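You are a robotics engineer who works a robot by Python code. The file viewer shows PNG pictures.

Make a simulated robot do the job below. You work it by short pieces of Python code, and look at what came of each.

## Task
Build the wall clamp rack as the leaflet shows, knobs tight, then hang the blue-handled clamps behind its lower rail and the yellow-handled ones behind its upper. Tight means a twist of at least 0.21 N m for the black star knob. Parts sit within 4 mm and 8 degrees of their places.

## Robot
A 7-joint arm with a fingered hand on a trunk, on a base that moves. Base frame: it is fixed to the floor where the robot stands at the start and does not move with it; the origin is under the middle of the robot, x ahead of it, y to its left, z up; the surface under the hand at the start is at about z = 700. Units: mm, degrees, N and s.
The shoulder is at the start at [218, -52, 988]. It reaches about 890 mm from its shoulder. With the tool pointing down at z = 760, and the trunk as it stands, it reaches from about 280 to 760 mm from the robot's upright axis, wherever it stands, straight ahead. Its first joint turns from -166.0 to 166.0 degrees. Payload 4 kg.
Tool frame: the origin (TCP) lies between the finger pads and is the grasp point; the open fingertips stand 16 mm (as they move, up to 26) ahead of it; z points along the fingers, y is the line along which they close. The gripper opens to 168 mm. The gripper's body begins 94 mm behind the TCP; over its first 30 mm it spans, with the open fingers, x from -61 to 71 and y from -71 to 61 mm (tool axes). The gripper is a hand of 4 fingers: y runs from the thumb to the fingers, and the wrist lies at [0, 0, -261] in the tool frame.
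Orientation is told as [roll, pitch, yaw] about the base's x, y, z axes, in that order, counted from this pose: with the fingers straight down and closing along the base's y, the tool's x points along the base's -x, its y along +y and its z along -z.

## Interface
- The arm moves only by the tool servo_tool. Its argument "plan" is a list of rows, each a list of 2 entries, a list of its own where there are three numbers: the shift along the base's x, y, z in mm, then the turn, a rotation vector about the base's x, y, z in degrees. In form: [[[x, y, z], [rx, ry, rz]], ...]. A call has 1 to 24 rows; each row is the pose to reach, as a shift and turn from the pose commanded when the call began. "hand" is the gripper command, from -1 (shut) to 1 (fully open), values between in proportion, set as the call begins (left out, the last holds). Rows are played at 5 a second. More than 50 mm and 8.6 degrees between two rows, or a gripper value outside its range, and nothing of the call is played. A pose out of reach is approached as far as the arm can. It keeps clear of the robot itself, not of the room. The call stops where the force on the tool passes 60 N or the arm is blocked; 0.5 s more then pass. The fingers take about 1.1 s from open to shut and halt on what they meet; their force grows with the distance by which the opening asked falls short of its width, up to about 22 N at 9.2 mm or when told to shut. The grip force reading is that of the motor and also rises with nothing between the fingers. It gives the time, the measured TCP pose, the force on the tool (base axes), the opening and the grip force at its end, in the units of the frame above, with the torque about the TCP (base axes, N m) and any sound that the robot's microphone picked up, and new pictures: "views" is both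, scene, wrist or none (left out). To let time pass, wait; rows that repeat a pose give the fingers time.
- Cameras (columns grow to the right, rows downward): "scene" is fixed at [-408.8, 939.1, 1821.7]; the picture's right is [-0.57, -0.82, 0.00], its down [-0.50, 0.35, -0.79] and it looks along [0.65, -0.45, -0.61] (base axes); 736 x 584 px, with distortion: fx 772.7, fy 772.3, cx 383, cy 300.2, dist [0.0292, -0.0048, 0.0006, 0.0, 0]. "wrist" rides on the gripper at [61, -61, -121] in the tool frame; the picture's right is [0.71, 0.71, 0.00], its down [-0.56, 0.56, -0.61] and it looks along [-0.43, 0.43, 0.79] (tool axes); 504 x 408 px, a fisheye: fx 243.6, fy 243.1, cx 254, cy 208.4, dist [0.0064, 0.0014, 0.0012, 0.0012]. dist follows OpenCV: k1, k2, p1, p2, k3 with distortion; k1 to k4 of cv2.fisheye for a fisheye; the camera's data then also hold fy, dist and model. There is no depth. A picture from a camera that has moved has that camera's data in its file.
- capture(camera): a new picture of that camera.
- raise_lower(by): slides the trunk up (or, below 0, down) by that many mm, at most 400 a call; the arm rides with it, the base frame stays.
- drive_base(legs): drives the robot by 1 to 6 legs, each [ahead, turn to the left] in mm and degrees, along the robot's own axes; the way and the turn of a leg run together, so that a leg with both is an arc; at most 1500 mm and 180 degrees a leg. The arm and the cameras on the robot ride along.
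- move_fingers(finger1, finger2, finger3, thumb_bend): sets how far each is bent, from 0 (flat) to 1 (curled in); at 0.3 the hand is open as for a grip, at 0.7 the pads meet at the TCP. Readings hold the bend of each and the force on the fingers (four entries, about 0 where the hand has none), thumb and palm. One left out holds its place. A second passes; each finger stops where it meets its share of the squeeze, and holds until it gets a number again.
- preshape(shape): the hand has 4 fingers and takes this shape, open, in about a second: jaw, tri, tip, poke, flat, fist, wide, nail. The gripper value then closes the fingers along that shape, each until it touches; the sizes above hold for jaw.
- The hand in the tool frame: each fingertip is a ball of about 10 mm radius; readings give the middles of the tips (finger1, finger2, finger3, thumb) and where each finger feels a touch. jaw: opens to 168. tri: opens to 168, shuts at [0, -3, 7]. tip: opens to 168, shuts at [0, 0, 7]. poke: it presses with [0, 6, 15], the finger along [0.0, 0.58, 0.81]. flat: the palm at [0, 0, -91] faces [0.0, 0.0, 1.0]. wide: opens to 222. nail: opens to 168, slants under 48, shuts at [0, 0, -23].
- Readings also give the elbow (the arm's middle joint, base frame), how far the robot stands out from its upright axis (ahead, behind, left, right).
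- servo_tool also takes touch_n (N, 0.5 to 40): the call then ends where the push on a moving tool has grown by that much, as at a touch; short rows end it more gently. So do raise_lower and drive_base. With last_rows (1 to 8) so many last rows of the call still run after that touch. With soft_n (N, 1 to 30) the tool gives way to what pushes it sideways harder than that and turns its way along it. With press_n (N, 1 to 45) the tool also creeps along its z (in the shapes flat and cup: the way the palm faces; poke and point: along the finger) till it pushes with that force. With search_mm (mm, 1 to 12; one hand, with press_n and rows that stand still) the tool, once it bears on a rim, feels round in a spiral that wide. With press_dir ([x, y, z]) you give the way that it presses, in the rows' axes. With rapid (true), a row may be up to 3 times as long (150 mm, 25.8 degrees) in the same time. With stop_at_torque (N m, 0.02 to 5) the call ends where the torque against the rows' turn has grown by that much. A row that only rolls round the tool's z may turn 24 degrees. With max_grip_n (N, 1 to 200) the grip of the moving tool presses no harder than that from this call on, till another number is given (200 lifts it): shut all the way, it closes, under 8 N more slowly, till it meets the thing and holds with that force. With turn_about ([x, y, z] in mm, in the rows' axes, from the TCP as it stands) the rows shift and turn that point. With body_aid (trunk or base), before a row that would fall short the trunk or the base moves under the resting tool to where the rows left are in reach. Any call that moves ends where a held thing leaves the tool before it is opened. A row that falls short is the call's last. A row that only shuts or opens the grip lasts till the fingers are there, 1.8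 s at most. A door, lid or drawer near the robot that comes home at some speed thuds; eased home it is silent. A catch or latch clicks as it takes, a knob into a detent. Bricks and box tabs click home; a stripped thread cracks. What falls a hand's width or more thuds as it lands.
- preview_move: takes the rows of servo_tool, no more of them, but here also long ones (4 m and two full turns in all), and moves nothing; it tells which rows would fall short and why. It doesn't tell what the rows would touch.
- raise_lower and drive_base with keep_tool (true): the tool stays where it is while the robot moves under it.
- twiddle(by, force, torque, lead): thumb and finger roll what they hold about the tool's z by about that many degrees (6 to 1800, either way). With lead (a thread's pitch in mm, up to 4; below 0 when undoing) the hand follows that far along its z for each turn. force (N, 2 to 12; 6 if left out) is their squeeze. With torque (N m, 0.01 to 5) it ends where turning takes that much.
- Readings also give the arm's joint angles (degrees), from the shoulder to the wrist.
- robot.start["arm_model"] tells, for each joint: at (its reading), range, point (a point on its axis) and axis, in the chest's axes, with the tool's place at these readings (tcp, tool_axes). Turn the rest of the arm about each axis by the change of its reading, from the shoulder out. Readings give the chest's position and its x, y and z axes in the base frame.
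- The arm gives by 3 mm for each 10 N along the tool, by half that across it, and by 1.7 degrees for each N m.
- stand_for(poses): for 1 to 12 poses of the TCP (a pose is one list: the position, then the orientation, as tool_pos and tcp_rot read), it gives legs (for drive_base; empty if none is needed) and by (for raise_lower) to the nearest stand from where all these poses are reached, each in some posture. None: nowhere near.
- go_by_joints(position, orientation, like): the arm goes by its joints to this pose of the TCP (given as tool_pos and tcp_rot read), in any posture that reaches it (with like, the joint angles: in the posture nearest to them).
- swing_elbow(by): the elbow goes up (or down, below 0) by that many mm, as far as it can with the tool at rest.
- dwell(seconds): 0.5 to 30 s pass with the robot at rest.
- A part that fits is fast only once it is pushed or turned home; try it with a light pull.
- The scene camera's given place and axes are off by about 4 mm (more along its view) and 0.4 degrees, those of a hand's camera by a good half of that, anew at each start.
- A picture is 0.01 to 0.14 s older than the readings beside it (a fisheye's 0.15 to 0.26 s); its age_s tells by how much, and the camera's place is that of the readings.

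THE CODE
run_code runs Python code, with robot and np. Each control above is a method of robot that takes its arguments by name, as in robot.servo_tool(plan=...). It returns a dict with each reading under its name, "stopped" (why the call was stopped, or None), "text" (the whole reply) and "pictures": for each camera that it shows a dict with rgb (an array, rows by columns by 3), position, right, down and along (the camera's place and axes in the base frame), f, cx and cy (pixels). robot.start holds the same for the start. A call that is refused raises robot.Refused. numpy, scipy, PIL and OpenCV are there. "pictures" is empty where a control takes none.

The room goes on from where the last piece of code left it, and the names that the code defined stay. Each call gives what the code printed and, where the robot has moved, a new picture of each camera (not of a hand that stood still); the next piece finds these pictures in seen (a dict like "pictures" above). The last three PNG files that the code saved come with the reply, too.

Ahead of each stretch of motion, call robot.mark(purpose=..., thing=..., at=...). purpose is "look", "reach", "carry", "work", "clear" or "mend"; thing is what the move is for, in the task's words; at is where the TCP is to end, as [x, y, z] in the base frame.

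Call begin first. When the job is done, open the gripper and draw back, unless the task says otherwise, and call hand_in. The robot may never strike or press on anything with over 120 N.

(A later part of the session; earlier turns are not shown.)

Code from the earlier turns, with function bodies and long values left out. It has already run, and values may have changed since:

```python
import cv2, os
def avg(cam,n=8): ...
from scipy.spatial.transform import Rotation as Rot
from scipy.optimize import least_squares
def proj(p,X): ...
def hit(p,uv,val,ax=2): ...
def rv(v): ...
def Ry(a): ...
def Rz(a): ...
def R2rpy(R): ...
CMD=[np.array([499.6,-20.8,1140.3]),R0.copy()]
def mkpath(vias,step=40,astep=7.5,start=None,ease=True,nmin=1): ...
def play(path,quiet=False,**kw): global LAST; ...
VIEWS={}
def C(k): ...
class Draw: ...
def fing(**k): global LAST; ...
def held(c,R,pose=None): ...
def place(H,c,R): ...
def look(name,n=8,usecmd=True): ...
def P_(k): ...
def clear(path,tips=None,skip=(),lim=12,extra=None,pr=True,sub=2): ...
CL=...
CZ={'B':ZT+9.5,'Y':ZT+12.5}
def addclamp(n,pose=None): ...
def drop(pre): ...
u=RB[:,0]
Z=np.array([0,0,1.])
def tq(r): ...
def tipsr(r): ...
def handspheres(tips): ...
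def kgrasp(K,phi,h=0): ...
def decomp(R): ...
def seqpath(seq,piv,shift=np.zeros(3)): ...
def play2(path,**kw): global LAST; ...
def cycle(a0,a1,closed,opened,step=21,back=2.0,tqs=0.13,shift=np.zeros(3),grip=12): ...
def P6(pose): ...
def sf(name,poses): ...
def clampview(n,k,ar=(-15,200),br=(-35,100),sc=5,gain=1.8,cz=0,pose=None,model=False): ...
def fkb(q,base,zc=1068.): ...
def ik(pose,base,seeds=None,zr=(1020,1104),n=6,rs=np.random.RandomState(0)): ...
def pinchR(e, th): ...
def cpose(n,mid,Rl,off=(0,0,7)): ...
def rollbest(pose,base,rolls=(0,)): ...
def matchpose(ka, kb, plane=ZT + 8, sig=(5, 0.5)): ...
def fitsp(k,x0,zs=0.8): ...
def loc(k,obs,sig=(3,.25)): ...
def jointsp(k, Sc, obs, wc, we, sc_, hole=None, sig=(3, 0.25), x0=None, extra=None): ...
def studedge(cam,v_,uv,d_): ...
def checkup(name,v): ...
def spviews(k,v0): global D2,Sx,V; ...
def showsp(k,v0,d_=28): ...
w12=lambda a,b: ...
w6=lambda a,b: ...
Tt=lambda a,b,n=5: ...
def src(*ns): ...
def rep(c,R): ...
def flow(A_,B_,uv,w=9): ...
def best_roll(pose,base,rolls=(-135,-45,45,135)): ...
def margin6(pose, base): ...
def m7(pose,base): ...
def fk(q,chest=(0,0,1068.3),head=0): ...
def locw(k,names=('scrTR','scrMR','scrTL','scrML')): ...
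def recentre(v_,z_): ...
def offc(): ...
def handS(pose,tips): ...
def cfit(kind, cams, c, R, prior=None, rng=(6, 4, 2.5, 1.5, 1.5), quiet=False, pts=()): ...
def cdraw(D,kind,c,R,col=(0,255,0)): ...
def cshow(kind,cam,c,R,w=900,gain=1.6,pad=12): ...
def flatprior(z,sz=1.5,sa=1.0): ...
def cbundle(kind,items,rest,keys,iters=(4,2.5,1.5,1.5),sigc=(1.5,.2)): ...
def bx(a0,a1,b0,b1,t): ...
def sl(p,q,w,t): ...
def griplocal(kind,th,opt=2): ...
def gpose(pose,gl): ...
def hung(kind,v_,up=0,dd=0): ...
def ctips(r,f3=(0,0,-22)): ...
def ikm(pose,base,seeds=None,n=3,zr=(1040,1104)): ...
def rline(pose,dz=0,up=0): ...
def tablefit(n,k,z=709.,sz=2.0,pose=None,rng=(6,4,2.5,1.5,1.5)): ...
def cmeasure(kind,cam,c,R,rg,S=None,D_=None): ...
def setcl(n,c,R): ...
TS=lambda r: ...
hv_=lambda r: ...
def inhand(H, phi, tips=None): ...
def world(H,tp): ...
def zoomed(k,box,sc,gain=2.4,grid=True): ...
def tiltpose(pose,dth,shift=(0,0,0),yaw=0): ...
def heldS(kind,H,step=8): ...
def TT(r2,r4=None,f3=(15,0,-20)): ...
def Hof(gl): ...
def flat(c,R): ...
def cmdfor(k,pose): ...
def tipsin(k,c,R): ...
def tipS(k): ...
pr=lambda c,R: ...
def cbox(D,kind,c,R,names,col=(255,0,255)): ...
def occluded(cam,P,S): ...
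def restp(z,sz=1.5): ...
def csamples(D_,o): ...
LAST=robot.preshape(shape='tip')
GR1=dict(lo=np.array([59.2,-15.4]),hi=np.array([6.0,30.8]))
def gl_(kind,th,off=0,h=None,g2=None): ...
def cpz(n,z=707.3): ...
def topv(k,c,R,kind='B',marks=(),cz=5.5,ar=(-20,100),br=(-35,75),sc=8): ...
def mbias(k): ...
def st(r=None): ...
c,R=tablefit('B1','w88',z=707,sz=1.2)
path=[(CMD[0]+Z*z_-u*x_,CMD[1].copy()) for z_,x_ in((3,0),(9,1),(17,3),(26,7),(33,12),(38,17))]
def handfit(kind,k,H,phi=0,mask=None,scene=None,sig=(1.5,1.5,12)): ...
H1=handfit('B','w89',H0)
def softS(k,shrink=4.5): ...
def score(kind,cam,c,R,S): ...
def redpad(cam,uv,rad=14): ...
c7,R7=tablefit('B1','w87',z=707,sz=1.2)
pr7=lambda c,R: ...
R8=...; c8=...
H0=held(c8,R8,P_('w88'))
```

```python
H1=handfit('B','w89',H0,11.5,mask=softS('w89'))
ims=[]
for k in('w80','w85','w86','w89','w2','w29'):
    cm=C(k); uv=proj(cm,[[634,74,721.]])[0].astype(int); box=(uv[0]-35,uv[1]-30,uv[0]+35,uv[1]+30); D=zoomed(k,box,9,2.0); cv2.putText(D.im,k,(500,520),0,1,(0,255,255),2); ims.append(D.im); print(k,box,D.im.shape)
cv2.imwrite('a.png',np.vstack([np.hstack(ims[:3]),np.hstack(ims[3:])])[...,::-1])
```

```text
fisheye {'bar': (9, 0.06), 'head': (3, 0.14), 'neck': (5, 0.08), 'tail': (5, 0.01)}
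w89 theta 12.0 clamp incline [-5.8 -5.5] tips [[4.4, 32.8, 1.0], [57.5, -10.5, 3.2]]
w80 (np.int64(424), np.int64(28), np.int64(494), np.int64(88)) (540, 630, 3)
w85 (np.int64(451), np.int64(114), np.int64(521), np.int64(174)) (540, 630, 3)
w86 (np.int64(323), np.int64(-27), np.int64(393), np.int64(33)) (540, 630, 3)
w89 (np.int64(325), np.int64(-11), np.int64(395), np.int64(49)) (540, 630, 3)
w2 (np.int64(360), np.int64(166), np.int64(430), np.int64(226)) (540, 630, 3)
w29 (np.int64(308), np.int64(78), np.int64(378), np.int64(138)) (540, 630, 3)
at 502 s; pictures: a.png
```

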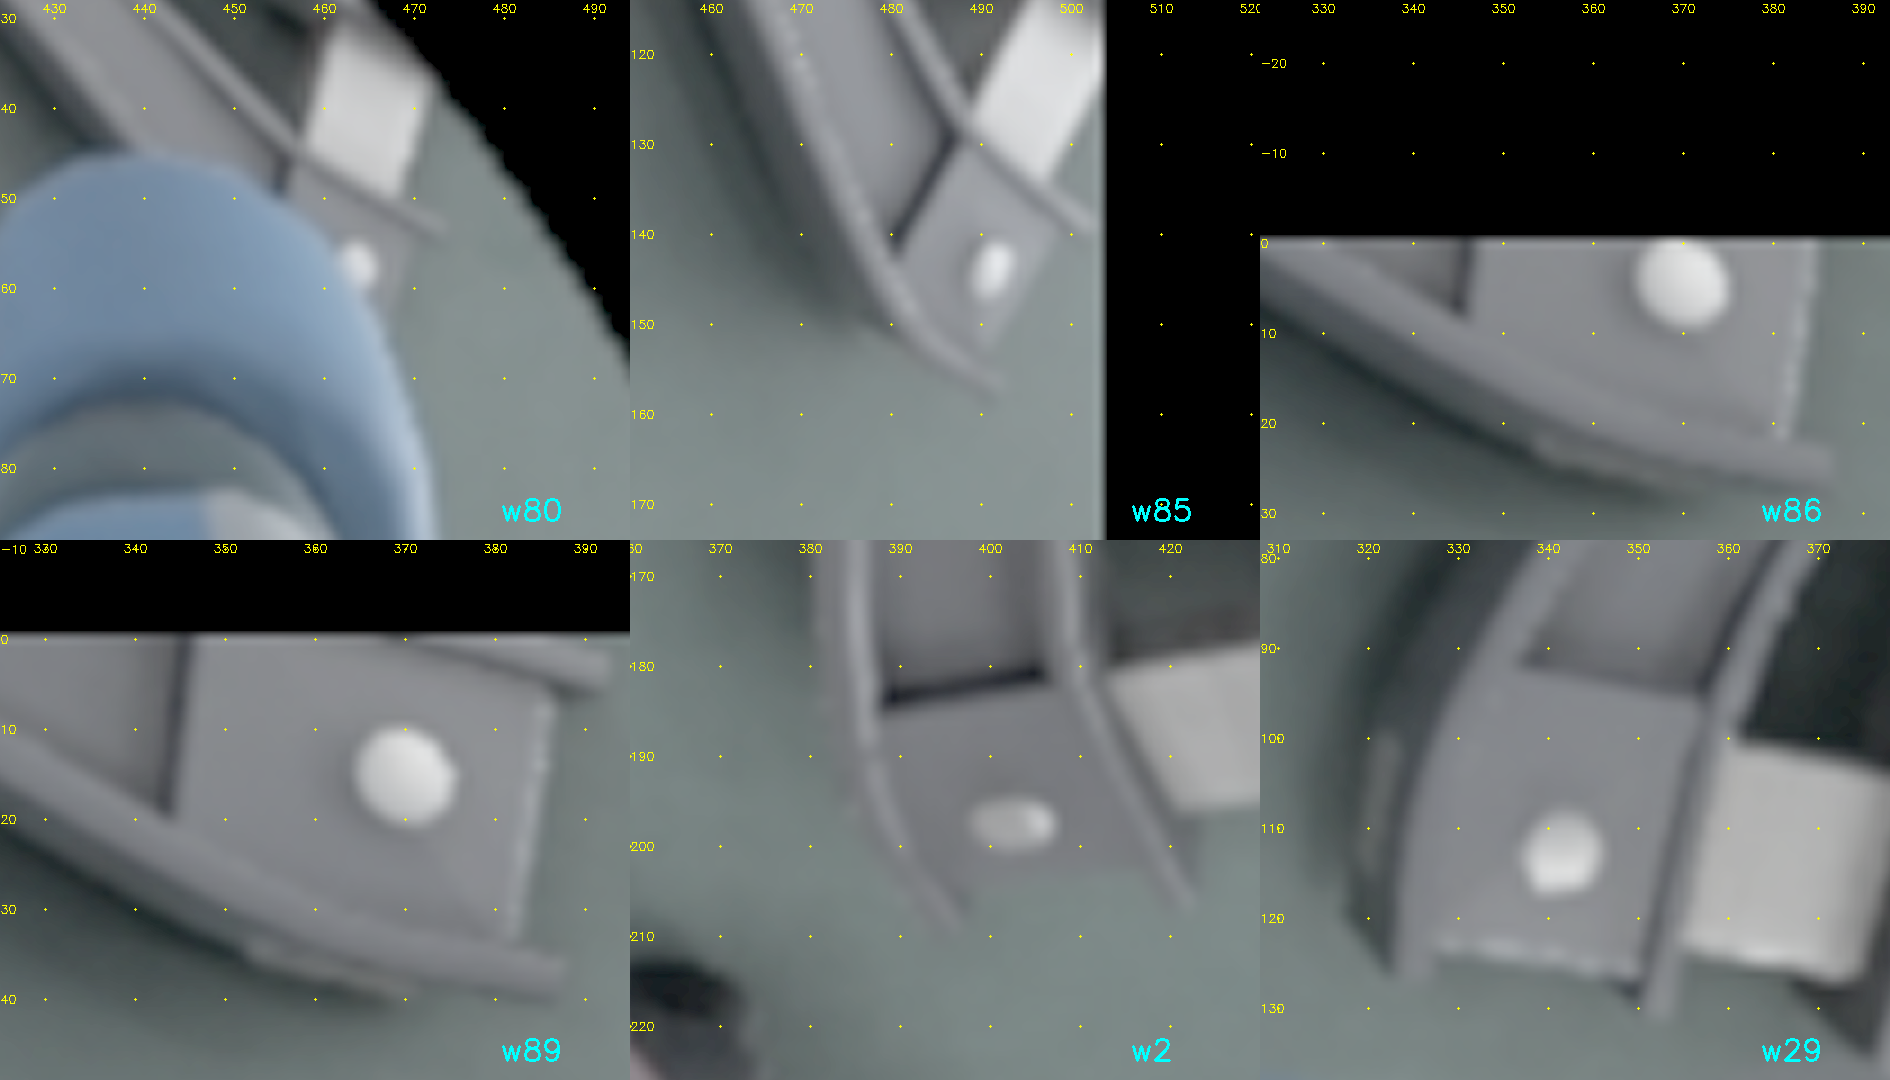

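```python
OB={'rivet':{'w80':(463.7,57.5),'w85':(491.3,143.8),'w86':(369.8,4.3),'w89':(370,15.3),'w2':(402.5,197.5),'w29':(341.5,112.8)},
'tip1':{'w85':(492.3,156.8),'w86':(386.7,24.3),'w89':(388,36.5),'w2':(396,209.5),'w29':(325,127.5)},
'tip2':{'w80':(473.3,53.5),'w85':(503,139.5),'w89':(392.7,3.5),'w2':(422,206.5),'w29':(352,131.3)},
'knee':{'w85':(479.5,144),'w86':(344.5,11),'w89':(343,22.5),'w2':(386.3,185),'w29':(334.5,91)}}
ks=['w80','w85','w86','w89','w2','w29']; nm=list(OB); cams={k:C(k) for k in ks}
def res(x):
    o=[]
    for i,n in enumerate(nm):
        for k,uv in OB[n].items(): j=12+3*ks.index(k); o+=list((proj(cams[k],x[3*i:3*i+3]+x[j:j+3])[0]-uv)/.7)
    for k in ks: j=12+3*ks.index(k); o+=list(x[j:j+3]/(1.5 if k not in('w2','w29') else 6))
    return np.array(o)
s=least_squares(res,np.r_[np.tile([635,75,721.],4),np.zeros(18)]); print(dict(zip(nm,s.x[:12].reshape(4,3).round(1).tolist())),s.x[12:].reshape(6,3).round(1),np.abs(s.fun).max())
print(np.sqrt(np.diag(np.linalg.inv(s.jac.T@s.jac)))[:12].round(1))
```

```text
{'rivet': [630.5, 80.3, 720.9], 'tip1': [640.7, 93.6, 722.0], 'tip2': [618.3, 93.0, 721.7], 'knee': [639.1, 65.4, 718.9]} [[-0.6  0.1  0.1]
 [-0.2  0.1  0.2]
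 [ 1.5  1.1  0.1]
 [-0.9 -1.1 -0.1]
 [ 0.4 -0.5 -3. ]
 [ 3.3 -2.7 -1.4]] 0.9717280165282572
[0.9 1.7 2.5 0.8 1.9 2.5 1.  1.9 2.5 0.8 1.5 2.5]
at 502 s; pictures: none, as the robot has not moved
```

```python
CL['Y1']=[643.,78.,181.3]; CZ['Y']=712.; [ (drop(n),addclamp(n)) for n in('Y1','Y2','Y3','Y4')]
e1=(GR1['hi']-GR1['lo'])/np.linalg.norm(GR1['hi']-GR1['lo']); n1=np.array([e1[1],-e1[0]]); mid1=(GR1['hi']+GR1['lo'])/2
PROP=dict(xy=np.array([646.5,74.]),nh=-8.,z=726.2,inc=8.5)
def restpose(dz=0):
    hd=PROP['nh']-np.degrees(np.arctan2(n1[1],n1[0])); R0=Rz(hd); R=rv(R0@np.r_[e1,0]*PROP['inc'])@R0
    return np.r_[PROP['xy'],PROP['z']+dz]-R@np.r_[mid1,0],R
cr,Rr=restpose(); print((cr+Rr@np.array([155,57,0.])),(cr+Rr@np.array([158,0,0.])))
T=place(H1,cr,Rr); print(T[0],R2rpy(T[1]))
T=(T[0],Rz(R2rpy(T[1])[2]-R2rpy(CMD[1])[2])@CMD[1]); hov=(T[0]+Z*19,T[1])
path=mkpath([hov],step=22,astep=6); path+=[path[-1]]; print(len(path)); clear(path,extra=heldS('B',H1),lim=14)
robot.mark(purpose='carry',thing='blue-handled clamp',at=T[0].tolist())
r=play(path,quiet=True); st(); look('w90')
print([(ph,int(score('B',C('w90'),*world(inhand(H1,ph),P_('w90')),softS('w90')))) for ph in range(-4,20,2)])
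```

```text
[753.2   -1.68 708.84] [707.45 -35.28 714.91]
[646.33  60.72 734.5 ] [-1.24 -3.43 -6.63]
8
clear {'NLR': (12.8, 'f2k', np.float64(1.5))}
503.6 fingers pos [644.7, 60.2, 754.3] [-0.3, -3.6, -6.5] F [-0.3, 0.7, -1.7] tq [-0.04, 0.06, -0.01] bend [0.06, 0.5, 0.1, 0.66] ff [0.0, 18.3, 0.0, 0.1, 20.0, 0.1] tips [[123.0, 0.7, -11.3], [-0.5, 50.9, 5.9], [-117.3, -0.6, -7.5], [-0.6, -17.5, 5.9]] touch-tip [None, [-0.4, -5.5, 1.1], None, [1.4, 5.0, 0.7]] None None
[(-4, 6), (-2, 10), (0, 10), (2, 22), (4, 15), (6, 7), (8, 7), (10, 9), (12, 7), (14, 9), (16, 7), (18, 5)]
at 504 s; pictures: scene, wrist
```

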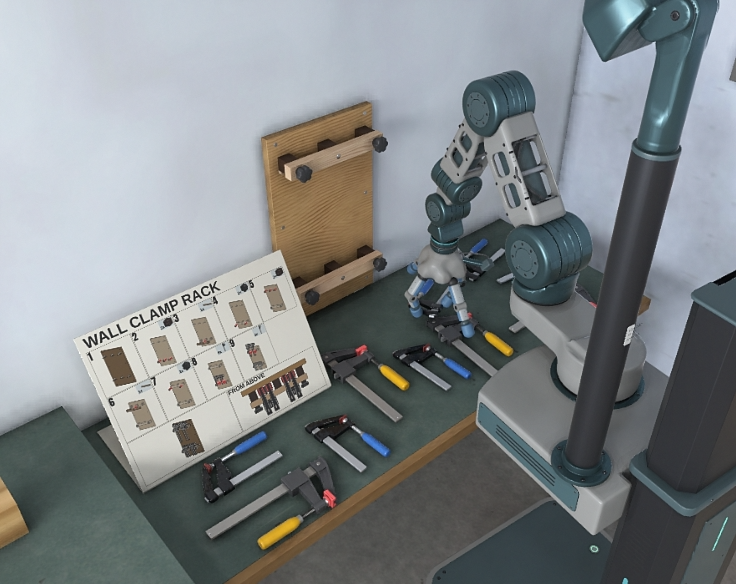

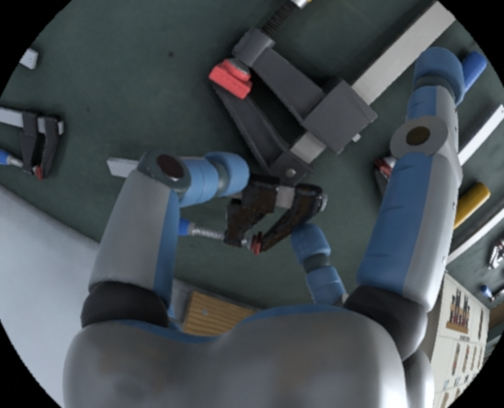

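```python
H1=handfit('B','w90',H1,2.5,mask=softS('w90'))
cm=C('w90'); D=zoomed('w90',(200,20,390,200),7,2.0)
P3=s.x[:12].reshape(4,3)
for X in P3: uv=proj(cm,X)[0]; print(uv); cv2.circle(D.im,tuple(((uv-[200,20])*7).astype(int).tolist()),6,(0,255,0),1)
cv2.imwrite('a.png',D.im[...,::-1])
cw,Rw=world(H1,P_('w90')); print(cw+Rw@np.r_[mid1,0],cw+Rw@np.array([155,57,0.]),mbias('w90'))
```

```text
fisheye {'bar': (9, 0.11), 'head': (3, 0.02), 'neck': (3, 0.15), 'tail': (5, 0.12)}
w90 theta 15.0 clamp incline [-7.7 -8.2] tips [[5.1, 33.4, 1.8], [57.6, -10.5, 3.1]]
[292.16 173.53]
[295.76 192.67]
[316.47 173.17]
[268.72 168.31]
[645.24  74.15 745.86] [751.32  -0.76 722.48] [-1.05 -0.    0.35]
at 504 s; pictures: a.png
```

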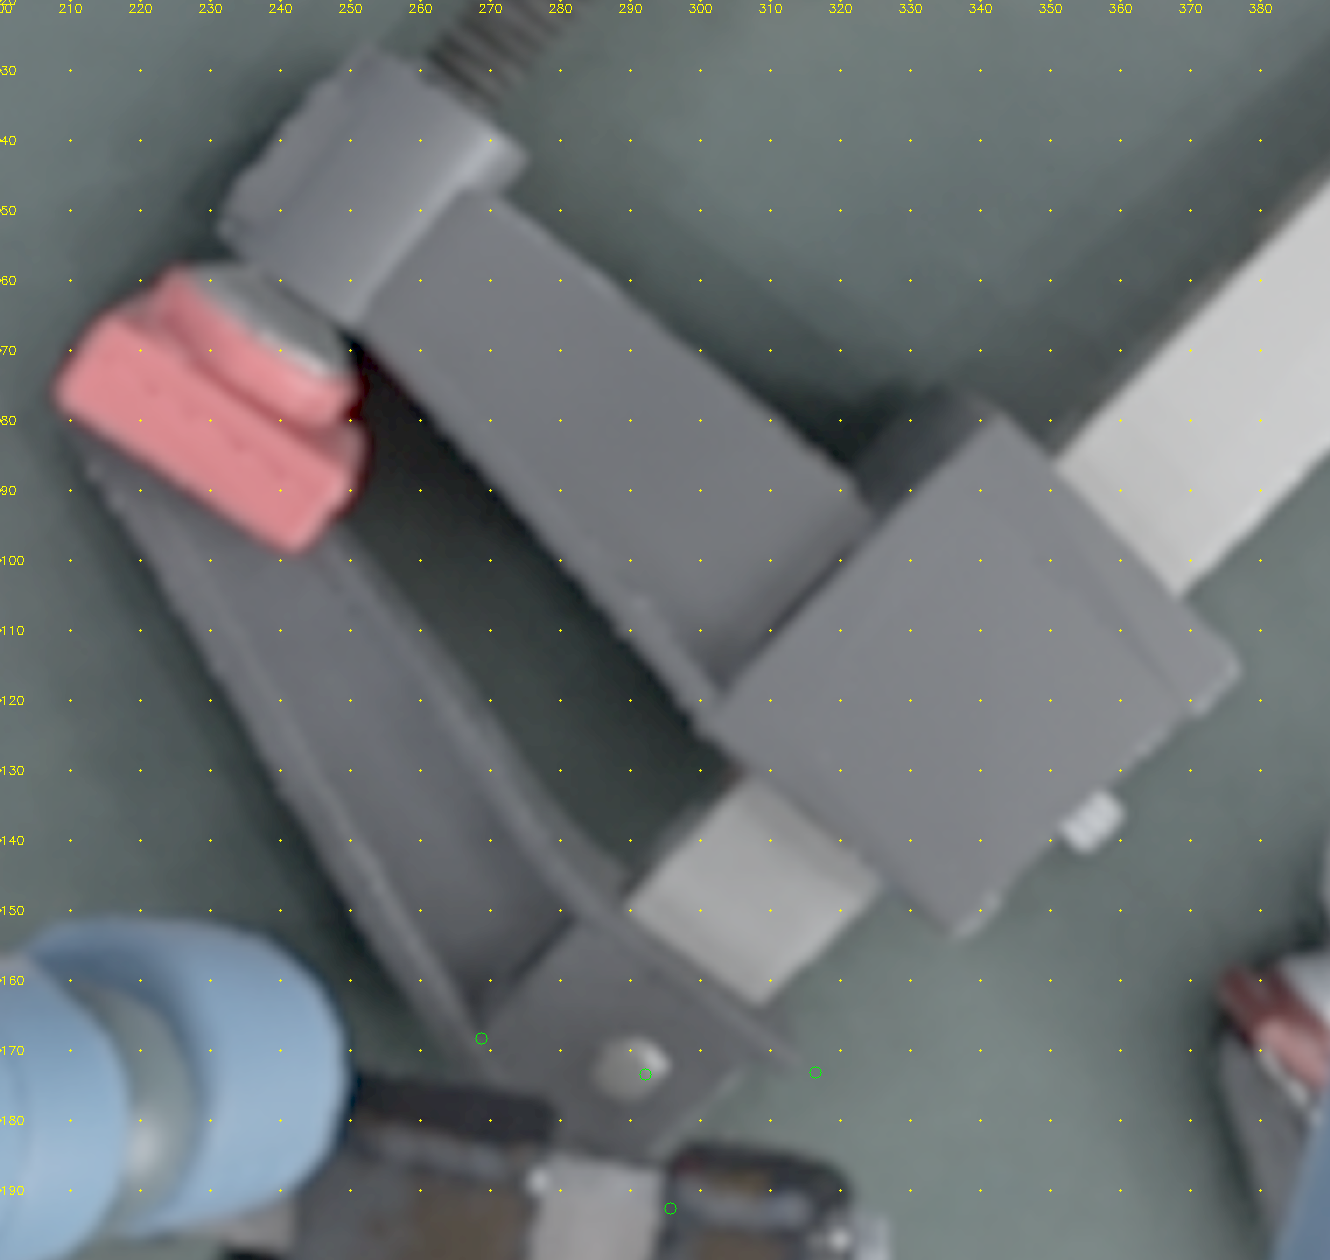

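```python
p0=CMD[0]+np.array([0.5,-1,0]); Rc=CMD[1].copy()
r=play2([(p0-Z*d_,Rc) for d_ in (4,9,13,16,18,19.5,21,22.5,24,25.5)],touch_n=3.2); st(); look('w91')
print([(ph,int(score('B',C('w91'),*world(inhand(H1,ph),P_('w91')),softS('w91')))) for ph in range(-12,4,1)])
```

```text
505.8 stopped in row 9: the force on the tool changed by as much as was asked; the commanded pose now lies on the row's line, as far along as the tool got F [-0.16  0.32 -1.7 ] tq 0.003 tcp [ 193.29 -154.27  735.4 ] fk [ 194.16 -154.31  736.  ] [ -6.3  86.4 -19.4] [5.4, -4.7, 34.3, 131.3, 0.8, 10.8, -84.3] [0.0, 18.6, 0.1, 0.0, 20.8, 0.0] None
505.8 fingers pos [645.4, 60.3, 735.4] [-0.4, -3.6, -6.5] F [-0.2, 0.3, -1.7] tq [-0.04, 0.02, 0.0] bend [0.06, 0.5, 0.1, 0.66] ff [0.0, 18.6, 0.1, 0.0, 20.8, 0.0] tips [[123.0, 0.7, -11.3], [-0.5, 50.9, 5.9], [-117.3, -0.6, -7.5], [-0.6, -17.5, 5.9]] touch-tip [None, [-0.2, -5.7, 0.9], None, [2.2, 4.1, 0.8]] stopped in row 9: the force on the tool changed by as much as was asked; the commanded pose now lies on the row's line, as far along as the tool got None
[(-12, 3), (-11, 5), (-10, 8), (-9, 10), (-8, 11), (-7, 9), (-6, 15), (-5, 24), (-4, 27), (-3, 21), (-2, 15), (-1, 8), (0, 8), (1, 8), (2, 8), (3, 6)]
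at 506 s; pictures: scene, wrist
```

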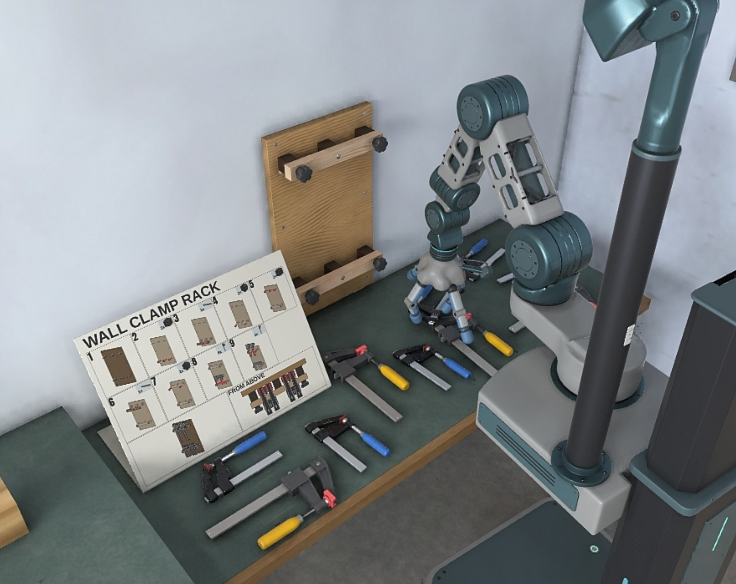

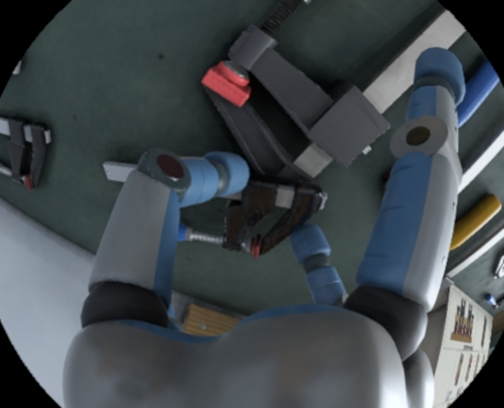

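```python
H1=handfit('B','w91',H1,-4.2,mask=softS('w91')); cw,Rw=world(H1,P_('w91')); print(cw+Rw@np.r_[mid1,0],cw+Rw@np.array([155,57,0.]))
gl2=gl_('B',22.5,10,h=0.8,g2=GR1); G2=gpose((cw,Rw),gl2); G2=(G2[0]-mbias('w91'),G2[1]); print(G2[0],R2rpy(G2[1]),'f1 tip',G2[0]+G2[1]@np.array([124,0,-13]))
addclamp('B1',(cw,Rw))
path=mkpath([(CMD[0]+CMD[1][:,1]*9+Z*.5,CMD[1].copy()),(G2[0]+Z*1.5,G2[1])],step=9,astep=4); path=[tuple(CMD)]+path+[path[-1]]
clear(path[1:],TS(54),lim=8)
robot.mark(purpose='reach',thing='blue-handled clamp',at=G2[0].tolist())
r=play(path,hand=hv_(54),quiet=True); st(); look('w92')
pr=lambda c,R:np.r_[(c+R@np.r_[mid1,0]-cw-Rw@np.r_[mid1,0])/[3,3,1.2],np.degrees(Rot.from_matrix(R@Rw.T).as_rotvec())/[2.5,1.2,3]]
c,R=cfit('B',[(C('w92'),softS('w92',3),.5,1)],cw,Rw,pr); print(c-cw,np.degrees(R[2,:2]),tipsin('w92',c,R).tolist())
cv2.imwrite('a.png',cshow('B',C('w92'),c,R,1300,1.9).im[...,::-1])
```

```text
fisheye {'bar': (9, 0.1), 'head': (3, 0.1), 'neck': (7, 0.09), 'tail': (5, 0.09)}
w91 theta 10.2 clamp incline [-5.2 -4.1] tips [[4.7, 33.3, 1.1], [57.3, -10.5, 3.2]]
[645.74  72.97 727.39] [753.11  -2.36 712.89]
[645.31  83.42 735.66] [  1.28 -16.04  -8.28] f1 tip [523.78 100.82 713.9 ]
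clear {'B1fj2': (7.4, 'f2t', 0), 'Y1fj2': (4.4, 'f4t', 6), 'B1bar': (3.8, 'f4t', 5), 'Y1bar': (4.5, 'f1t', np.float64(3.5)), 'table': (3.4, 'f1t', 6), 'B1col': (6.7, 'f4t', 5)}
508.9 tip pos [645.3, 82.6, 737.6] [1.3, -16.3, -8.5] F [0.3, 0.2, 0.5] tq [0.03, 0.0, 0.0] bend [0.05, 0.49, 0.04, 0.49] ff [0.0, 0.0, 0.0, 0.0, 0.0, 0.0] tips [[123.9, 0.1, -11.4], [-1.3, 54.1, 7.8], [-123.9, 0.0, -13.1], [0.8, -53.8, 6.1]] touch-tip [None, None, None, None] None None
   fisheye {'bar': (3, 0.15), 'handle': (9, 0.12), 'head': (3, 0.09), 'neck': (10, 0.19)}
[-1.54  1.29 -0.02] [-5.12 -7.49] [[-56.3, -72.5, -32.3], [-11.3, 51.9, 6.0], [100.4, 87.0, 74.4], [65.6, -23.8, 1.6]]
at 509 s; pictures: scene, wrist, a.png
```

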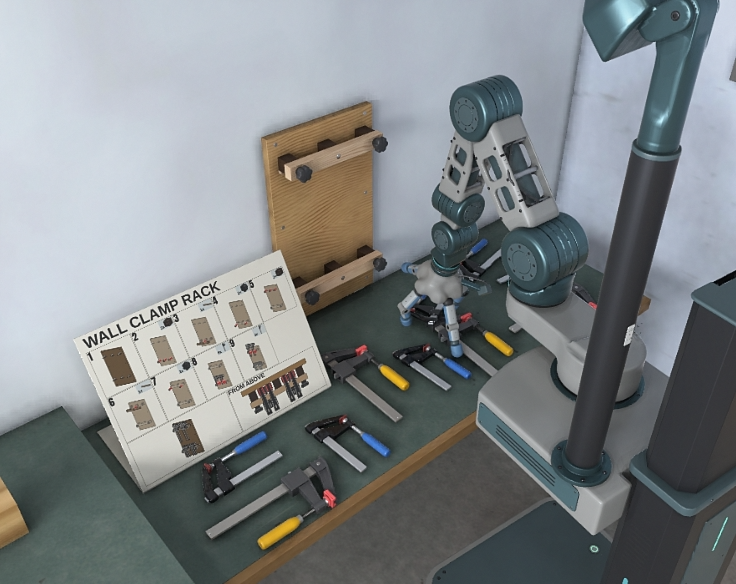

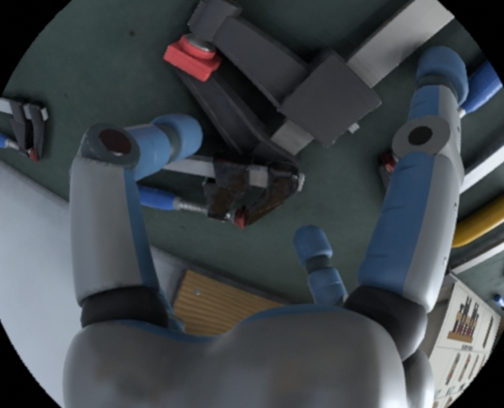

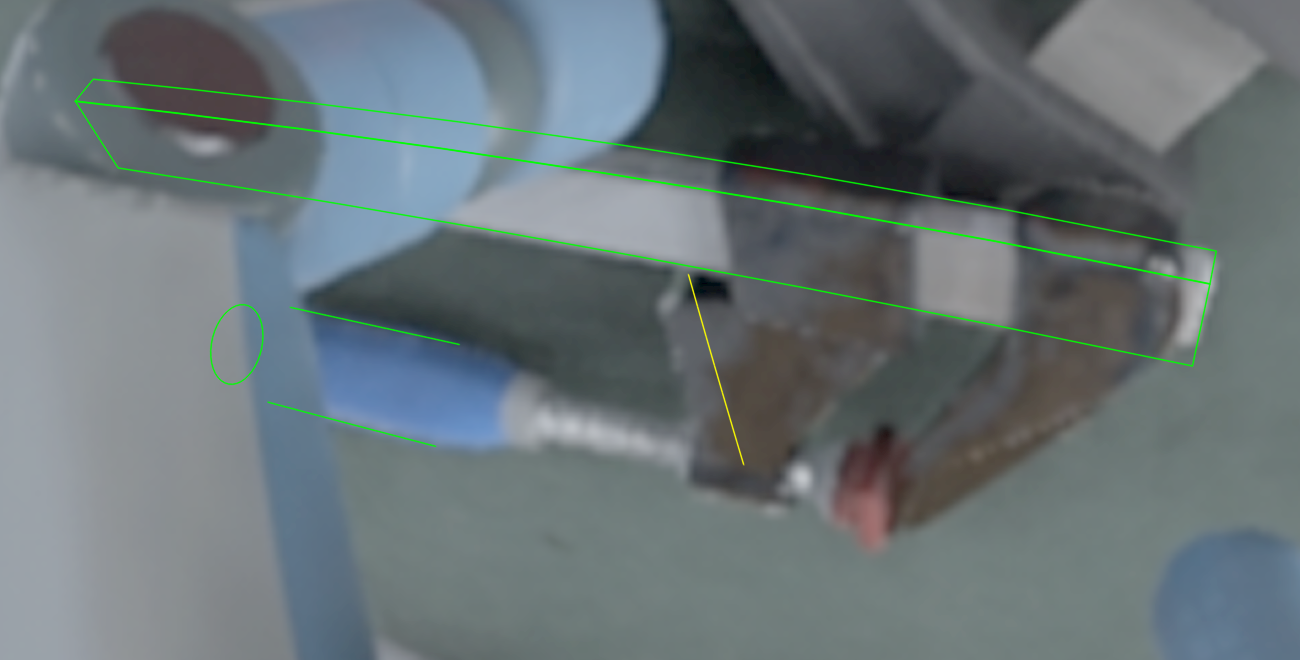

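```python
gl2=gl_('B',24.5,10,h=0.8,g2=dict(lo=np.array([59.4,-15.1]),hi=np.array([5.5,30.])))
G2=gpose((c,R),gl2); G2=(G2[0]-mbias('w92'),G2[1]); print(G2[0]-CMD[0],R2rpy(G2[1]),'f1 tip',G2[0]+G2[1]@np.array([124,0,-13]))
r=play2([(G2[0],G2[1])]*2,touch_n=3); st()
r=play([tuple(CMD)]*6,hand=-1,quiet=True); st()
```

```text
[-1.6   2.07 -2.57] [ -0.91 -15.43  -4.22] f1 tip [521.07  94.76 714.13]
509.8 None F [ 0.59  0.74 -0.2 ] tq -0.093 tcp [ 193.38 -130.41  733.5 ] fk [ 193.55 -129.03  734.7 ] [ -3.3  74.5 -14.2] [1.8, -6.8, 32.9, 143.2, 3.4, -11.3, -80.5] [0.5, 0.0, 0.1, 0.0, 0.0, 0.0] None
509.8 tip pos [642.6, 84.0, 733.5] [-0.9, -15.7, -4.3] F [0.5, 0.8, -0.2] tq [0.02, -0.02, -0.09] bend [0.05, 0.49, 0.04, 0.49] ff [0.5, 0.0, 0.1, 0.0, 0.0, 0.0] tips [[123.9, 0.1, -11.4], [-1.3, 54.1, 7.8], [-123.9, 0.0, -13.1], [0.8, -53.8, 6.1]] touch-tip [[-0.8, -9.0, -1.4], None, None, None] None None
!! resync; aim was [642.51  83.88 733.57] [ -0.91 -15.43  -4.22] | clock: 512.5
clock=512.5; stopped=stopped in row 4: the held thing left the tool; the commanded pose is now the measured one; tool_pos=[642.1, 86.3, 734.2]; tcp_rot=[-0.8, -15.2, -4.6]; contact_force=[-2.0, 1.7, 3.7]; wrist_torque=[0.07, 0.24, -0.16]; grip_width=26.3; gripper_force=19.0; bend=[0.16, 0.74, 0.21, 0.66]; finger forces=[2.5, 0.0, 0.0, 0.0, 0.1, 0.0]; fingertips=[[110.1, 0.1, -2.1], [0.5, 4.8, -4.4], [-104.8, 0.4, 1.3], [0.1, -10.0, 0.1]]; joint angles=[1.6, -6.7, 32.5, 143.2, 3.4, -10.6, -80.2]
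512.5 tip pos [642.1, 86.3, 734.2] [-0.8, -15.2, -4.6] F [-0.28, 0.52, 0.26] tq [0.07, 0.24, -0.16] bend [0.16, 0.74, 0.21, 0.66] ff [2.5, 0.0, 0.0, 0.0, 0.1, 0.0] tips [[110.1, 0.1, -2.1], [0.5, 4.8, -4.4], [-104.8, 0.4, 1.3], [0.1, -10.0, 0.1]] touch-tip [[-0.1, -2.6, 4.2], None, None, None] stopped in row 4: the held thing left the tool; the commanded pose is now the measured one None
at 513 s; pictures: scene, wrist
```

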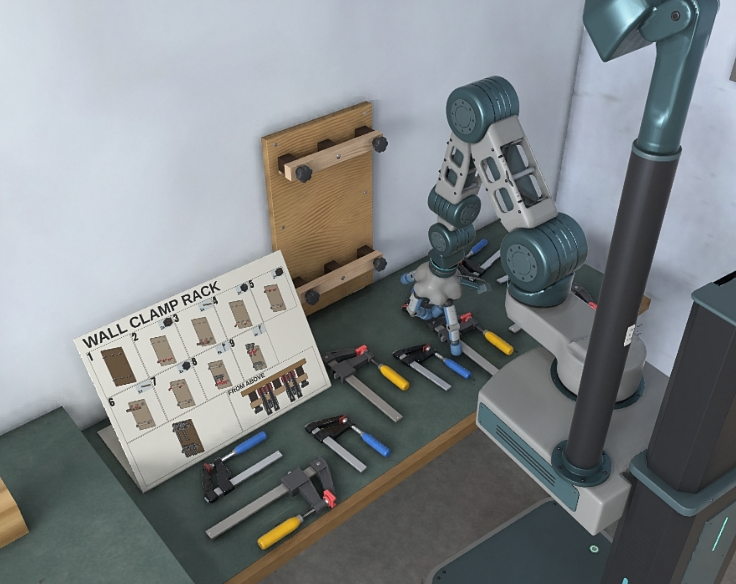

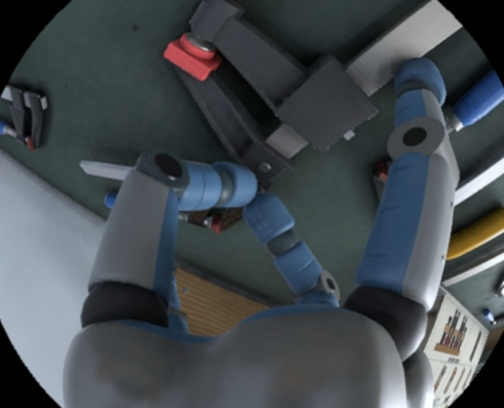

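```python
print(LAST['text'][-400:]); look('w93'); ps=avg('scene',8)
cv2.imwrite('a.png',zoomed('w93',(60,100,340,270),6,2.0).im[...,::-1])
D=Draw(C(ps),(380,250,520,370),10,1.4); cv2.imwrite('b.png',D.im[...,::-1])
```

```text
]
joints allow a turn about the tool's z of: [280.0, -110.0]
trunk travel left (down, up): [-552.0, 38.0]
robot x, y, heading: [119.3, 86.8, 0.1]
stands out: [637.0, 260.0, 267.0, 267.0]
chest position: [119.1, 84.2, 1068.3]
chest axes: [[1.0, -0.0011, 0.0003], [0.0011, 1.0, -0.0002], [-0.0003, 0.0002, 1.0]]
stopped in row 4: the held thing left the tool; the commanded pose is now the measured one
at 513 s; pictures: a.png, b.png
```

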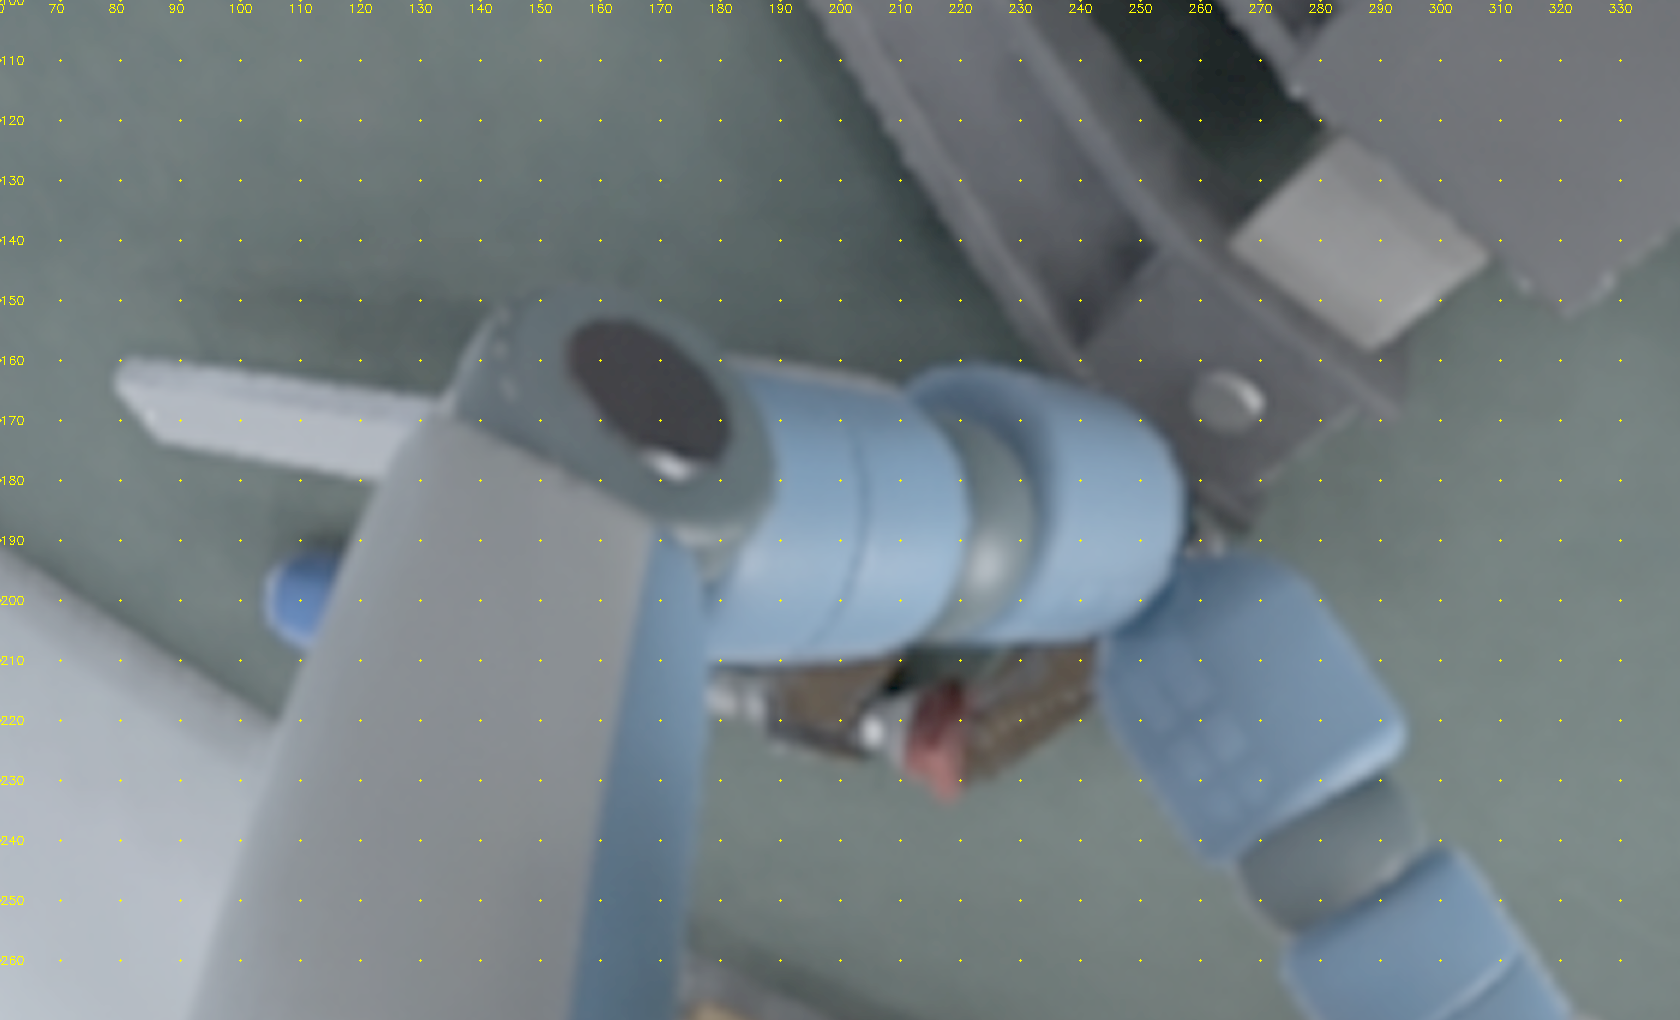

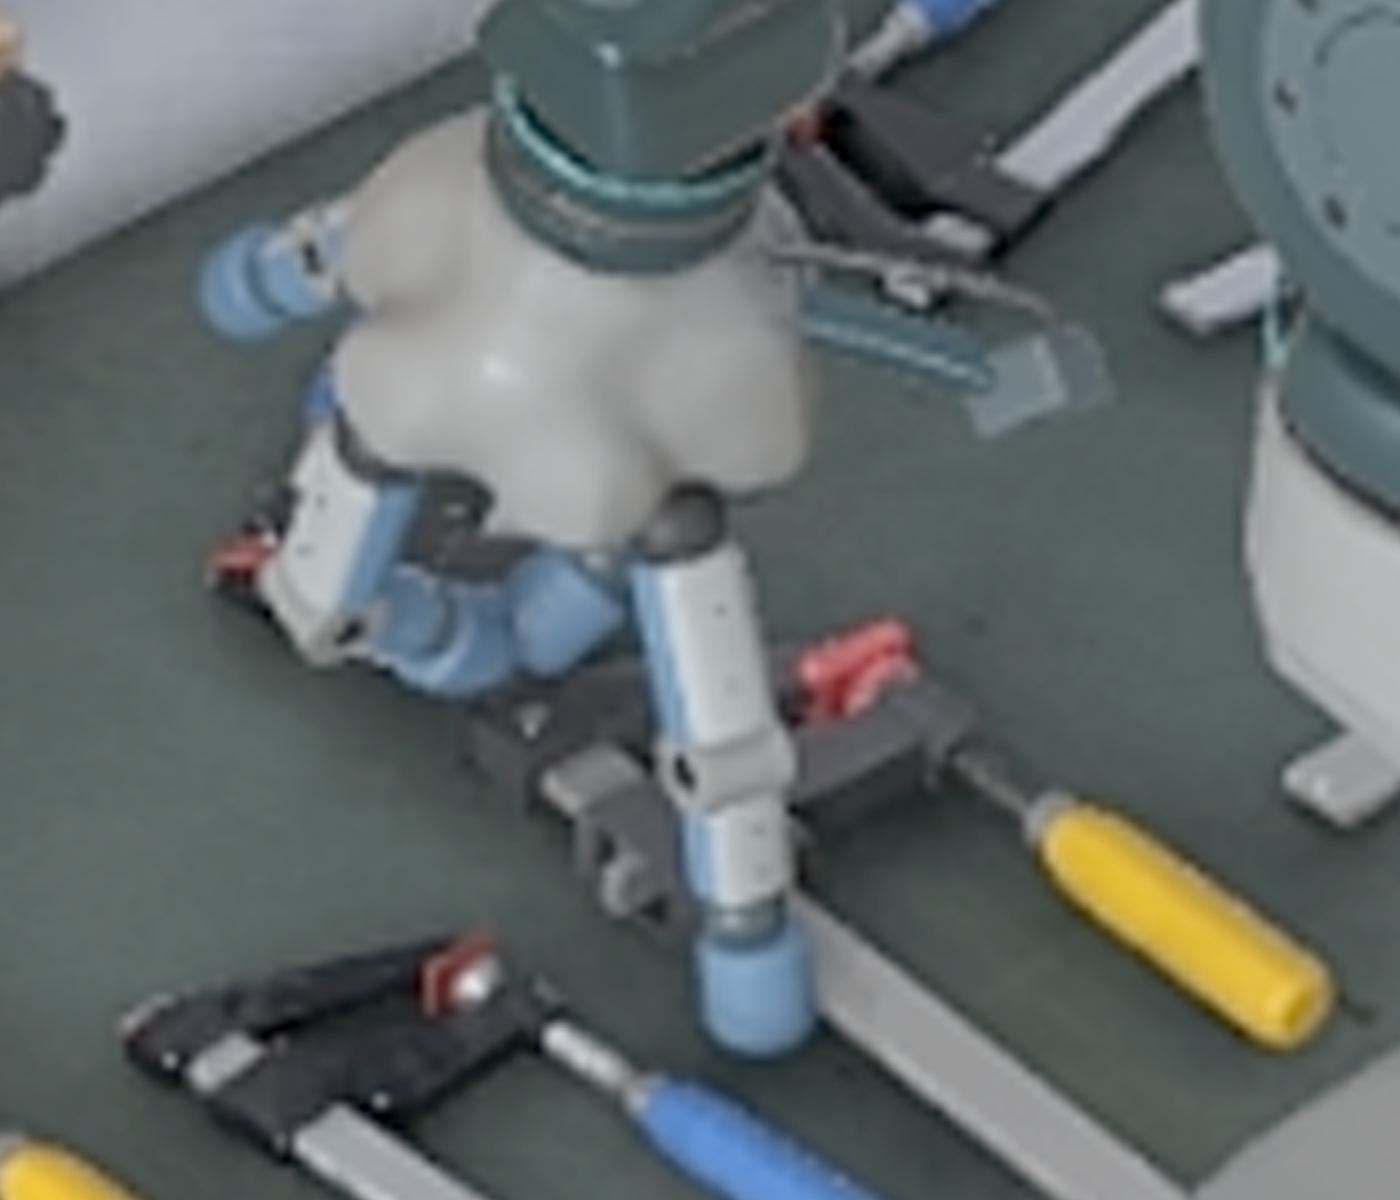

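```python
robot.mark(purpose='mend',thing='blue-handled clamp',at=[670,65,775])
drop('B1')
R1_=Rz(-2)@CMD[1]@Ry(13)
path=mkpath([(CMD[0]+Z*16,CMD[1]@Ry(4)),(CMD[0]+np.array([26,-10,40.]),R1_)],step=16,astep=5); path+=[path[-1]]
r=play(path,hand=hv_(50),quiet=True); st(); look('w94')
cv2.imwrite('a.png',zoomed('w94',(60,0,420,280),4.5,1.8).im[...,::-1])
```

```text
514.0 tip pos [668.2, 75.3, 773.4] [-1.0, -2.4, -6.8] F [-0.2, -0.8, 0.0] tq [-0.03, 0.0, -0.01] bend [0.04, 0.51, 0.05, 0.51] ff [0.0, 0.1, 0.0, 0.0, 0.0, 0.1] tips [[123.9, 0.8, -13.3], [-0.6, 48.9, 5.7], [-123.8, 0.1, -13.0], [0.0, -49.7, 6.4]] touch-tip [None, None, None, None] None None
at 514 s; pictures: scene, wrist, a.png
```

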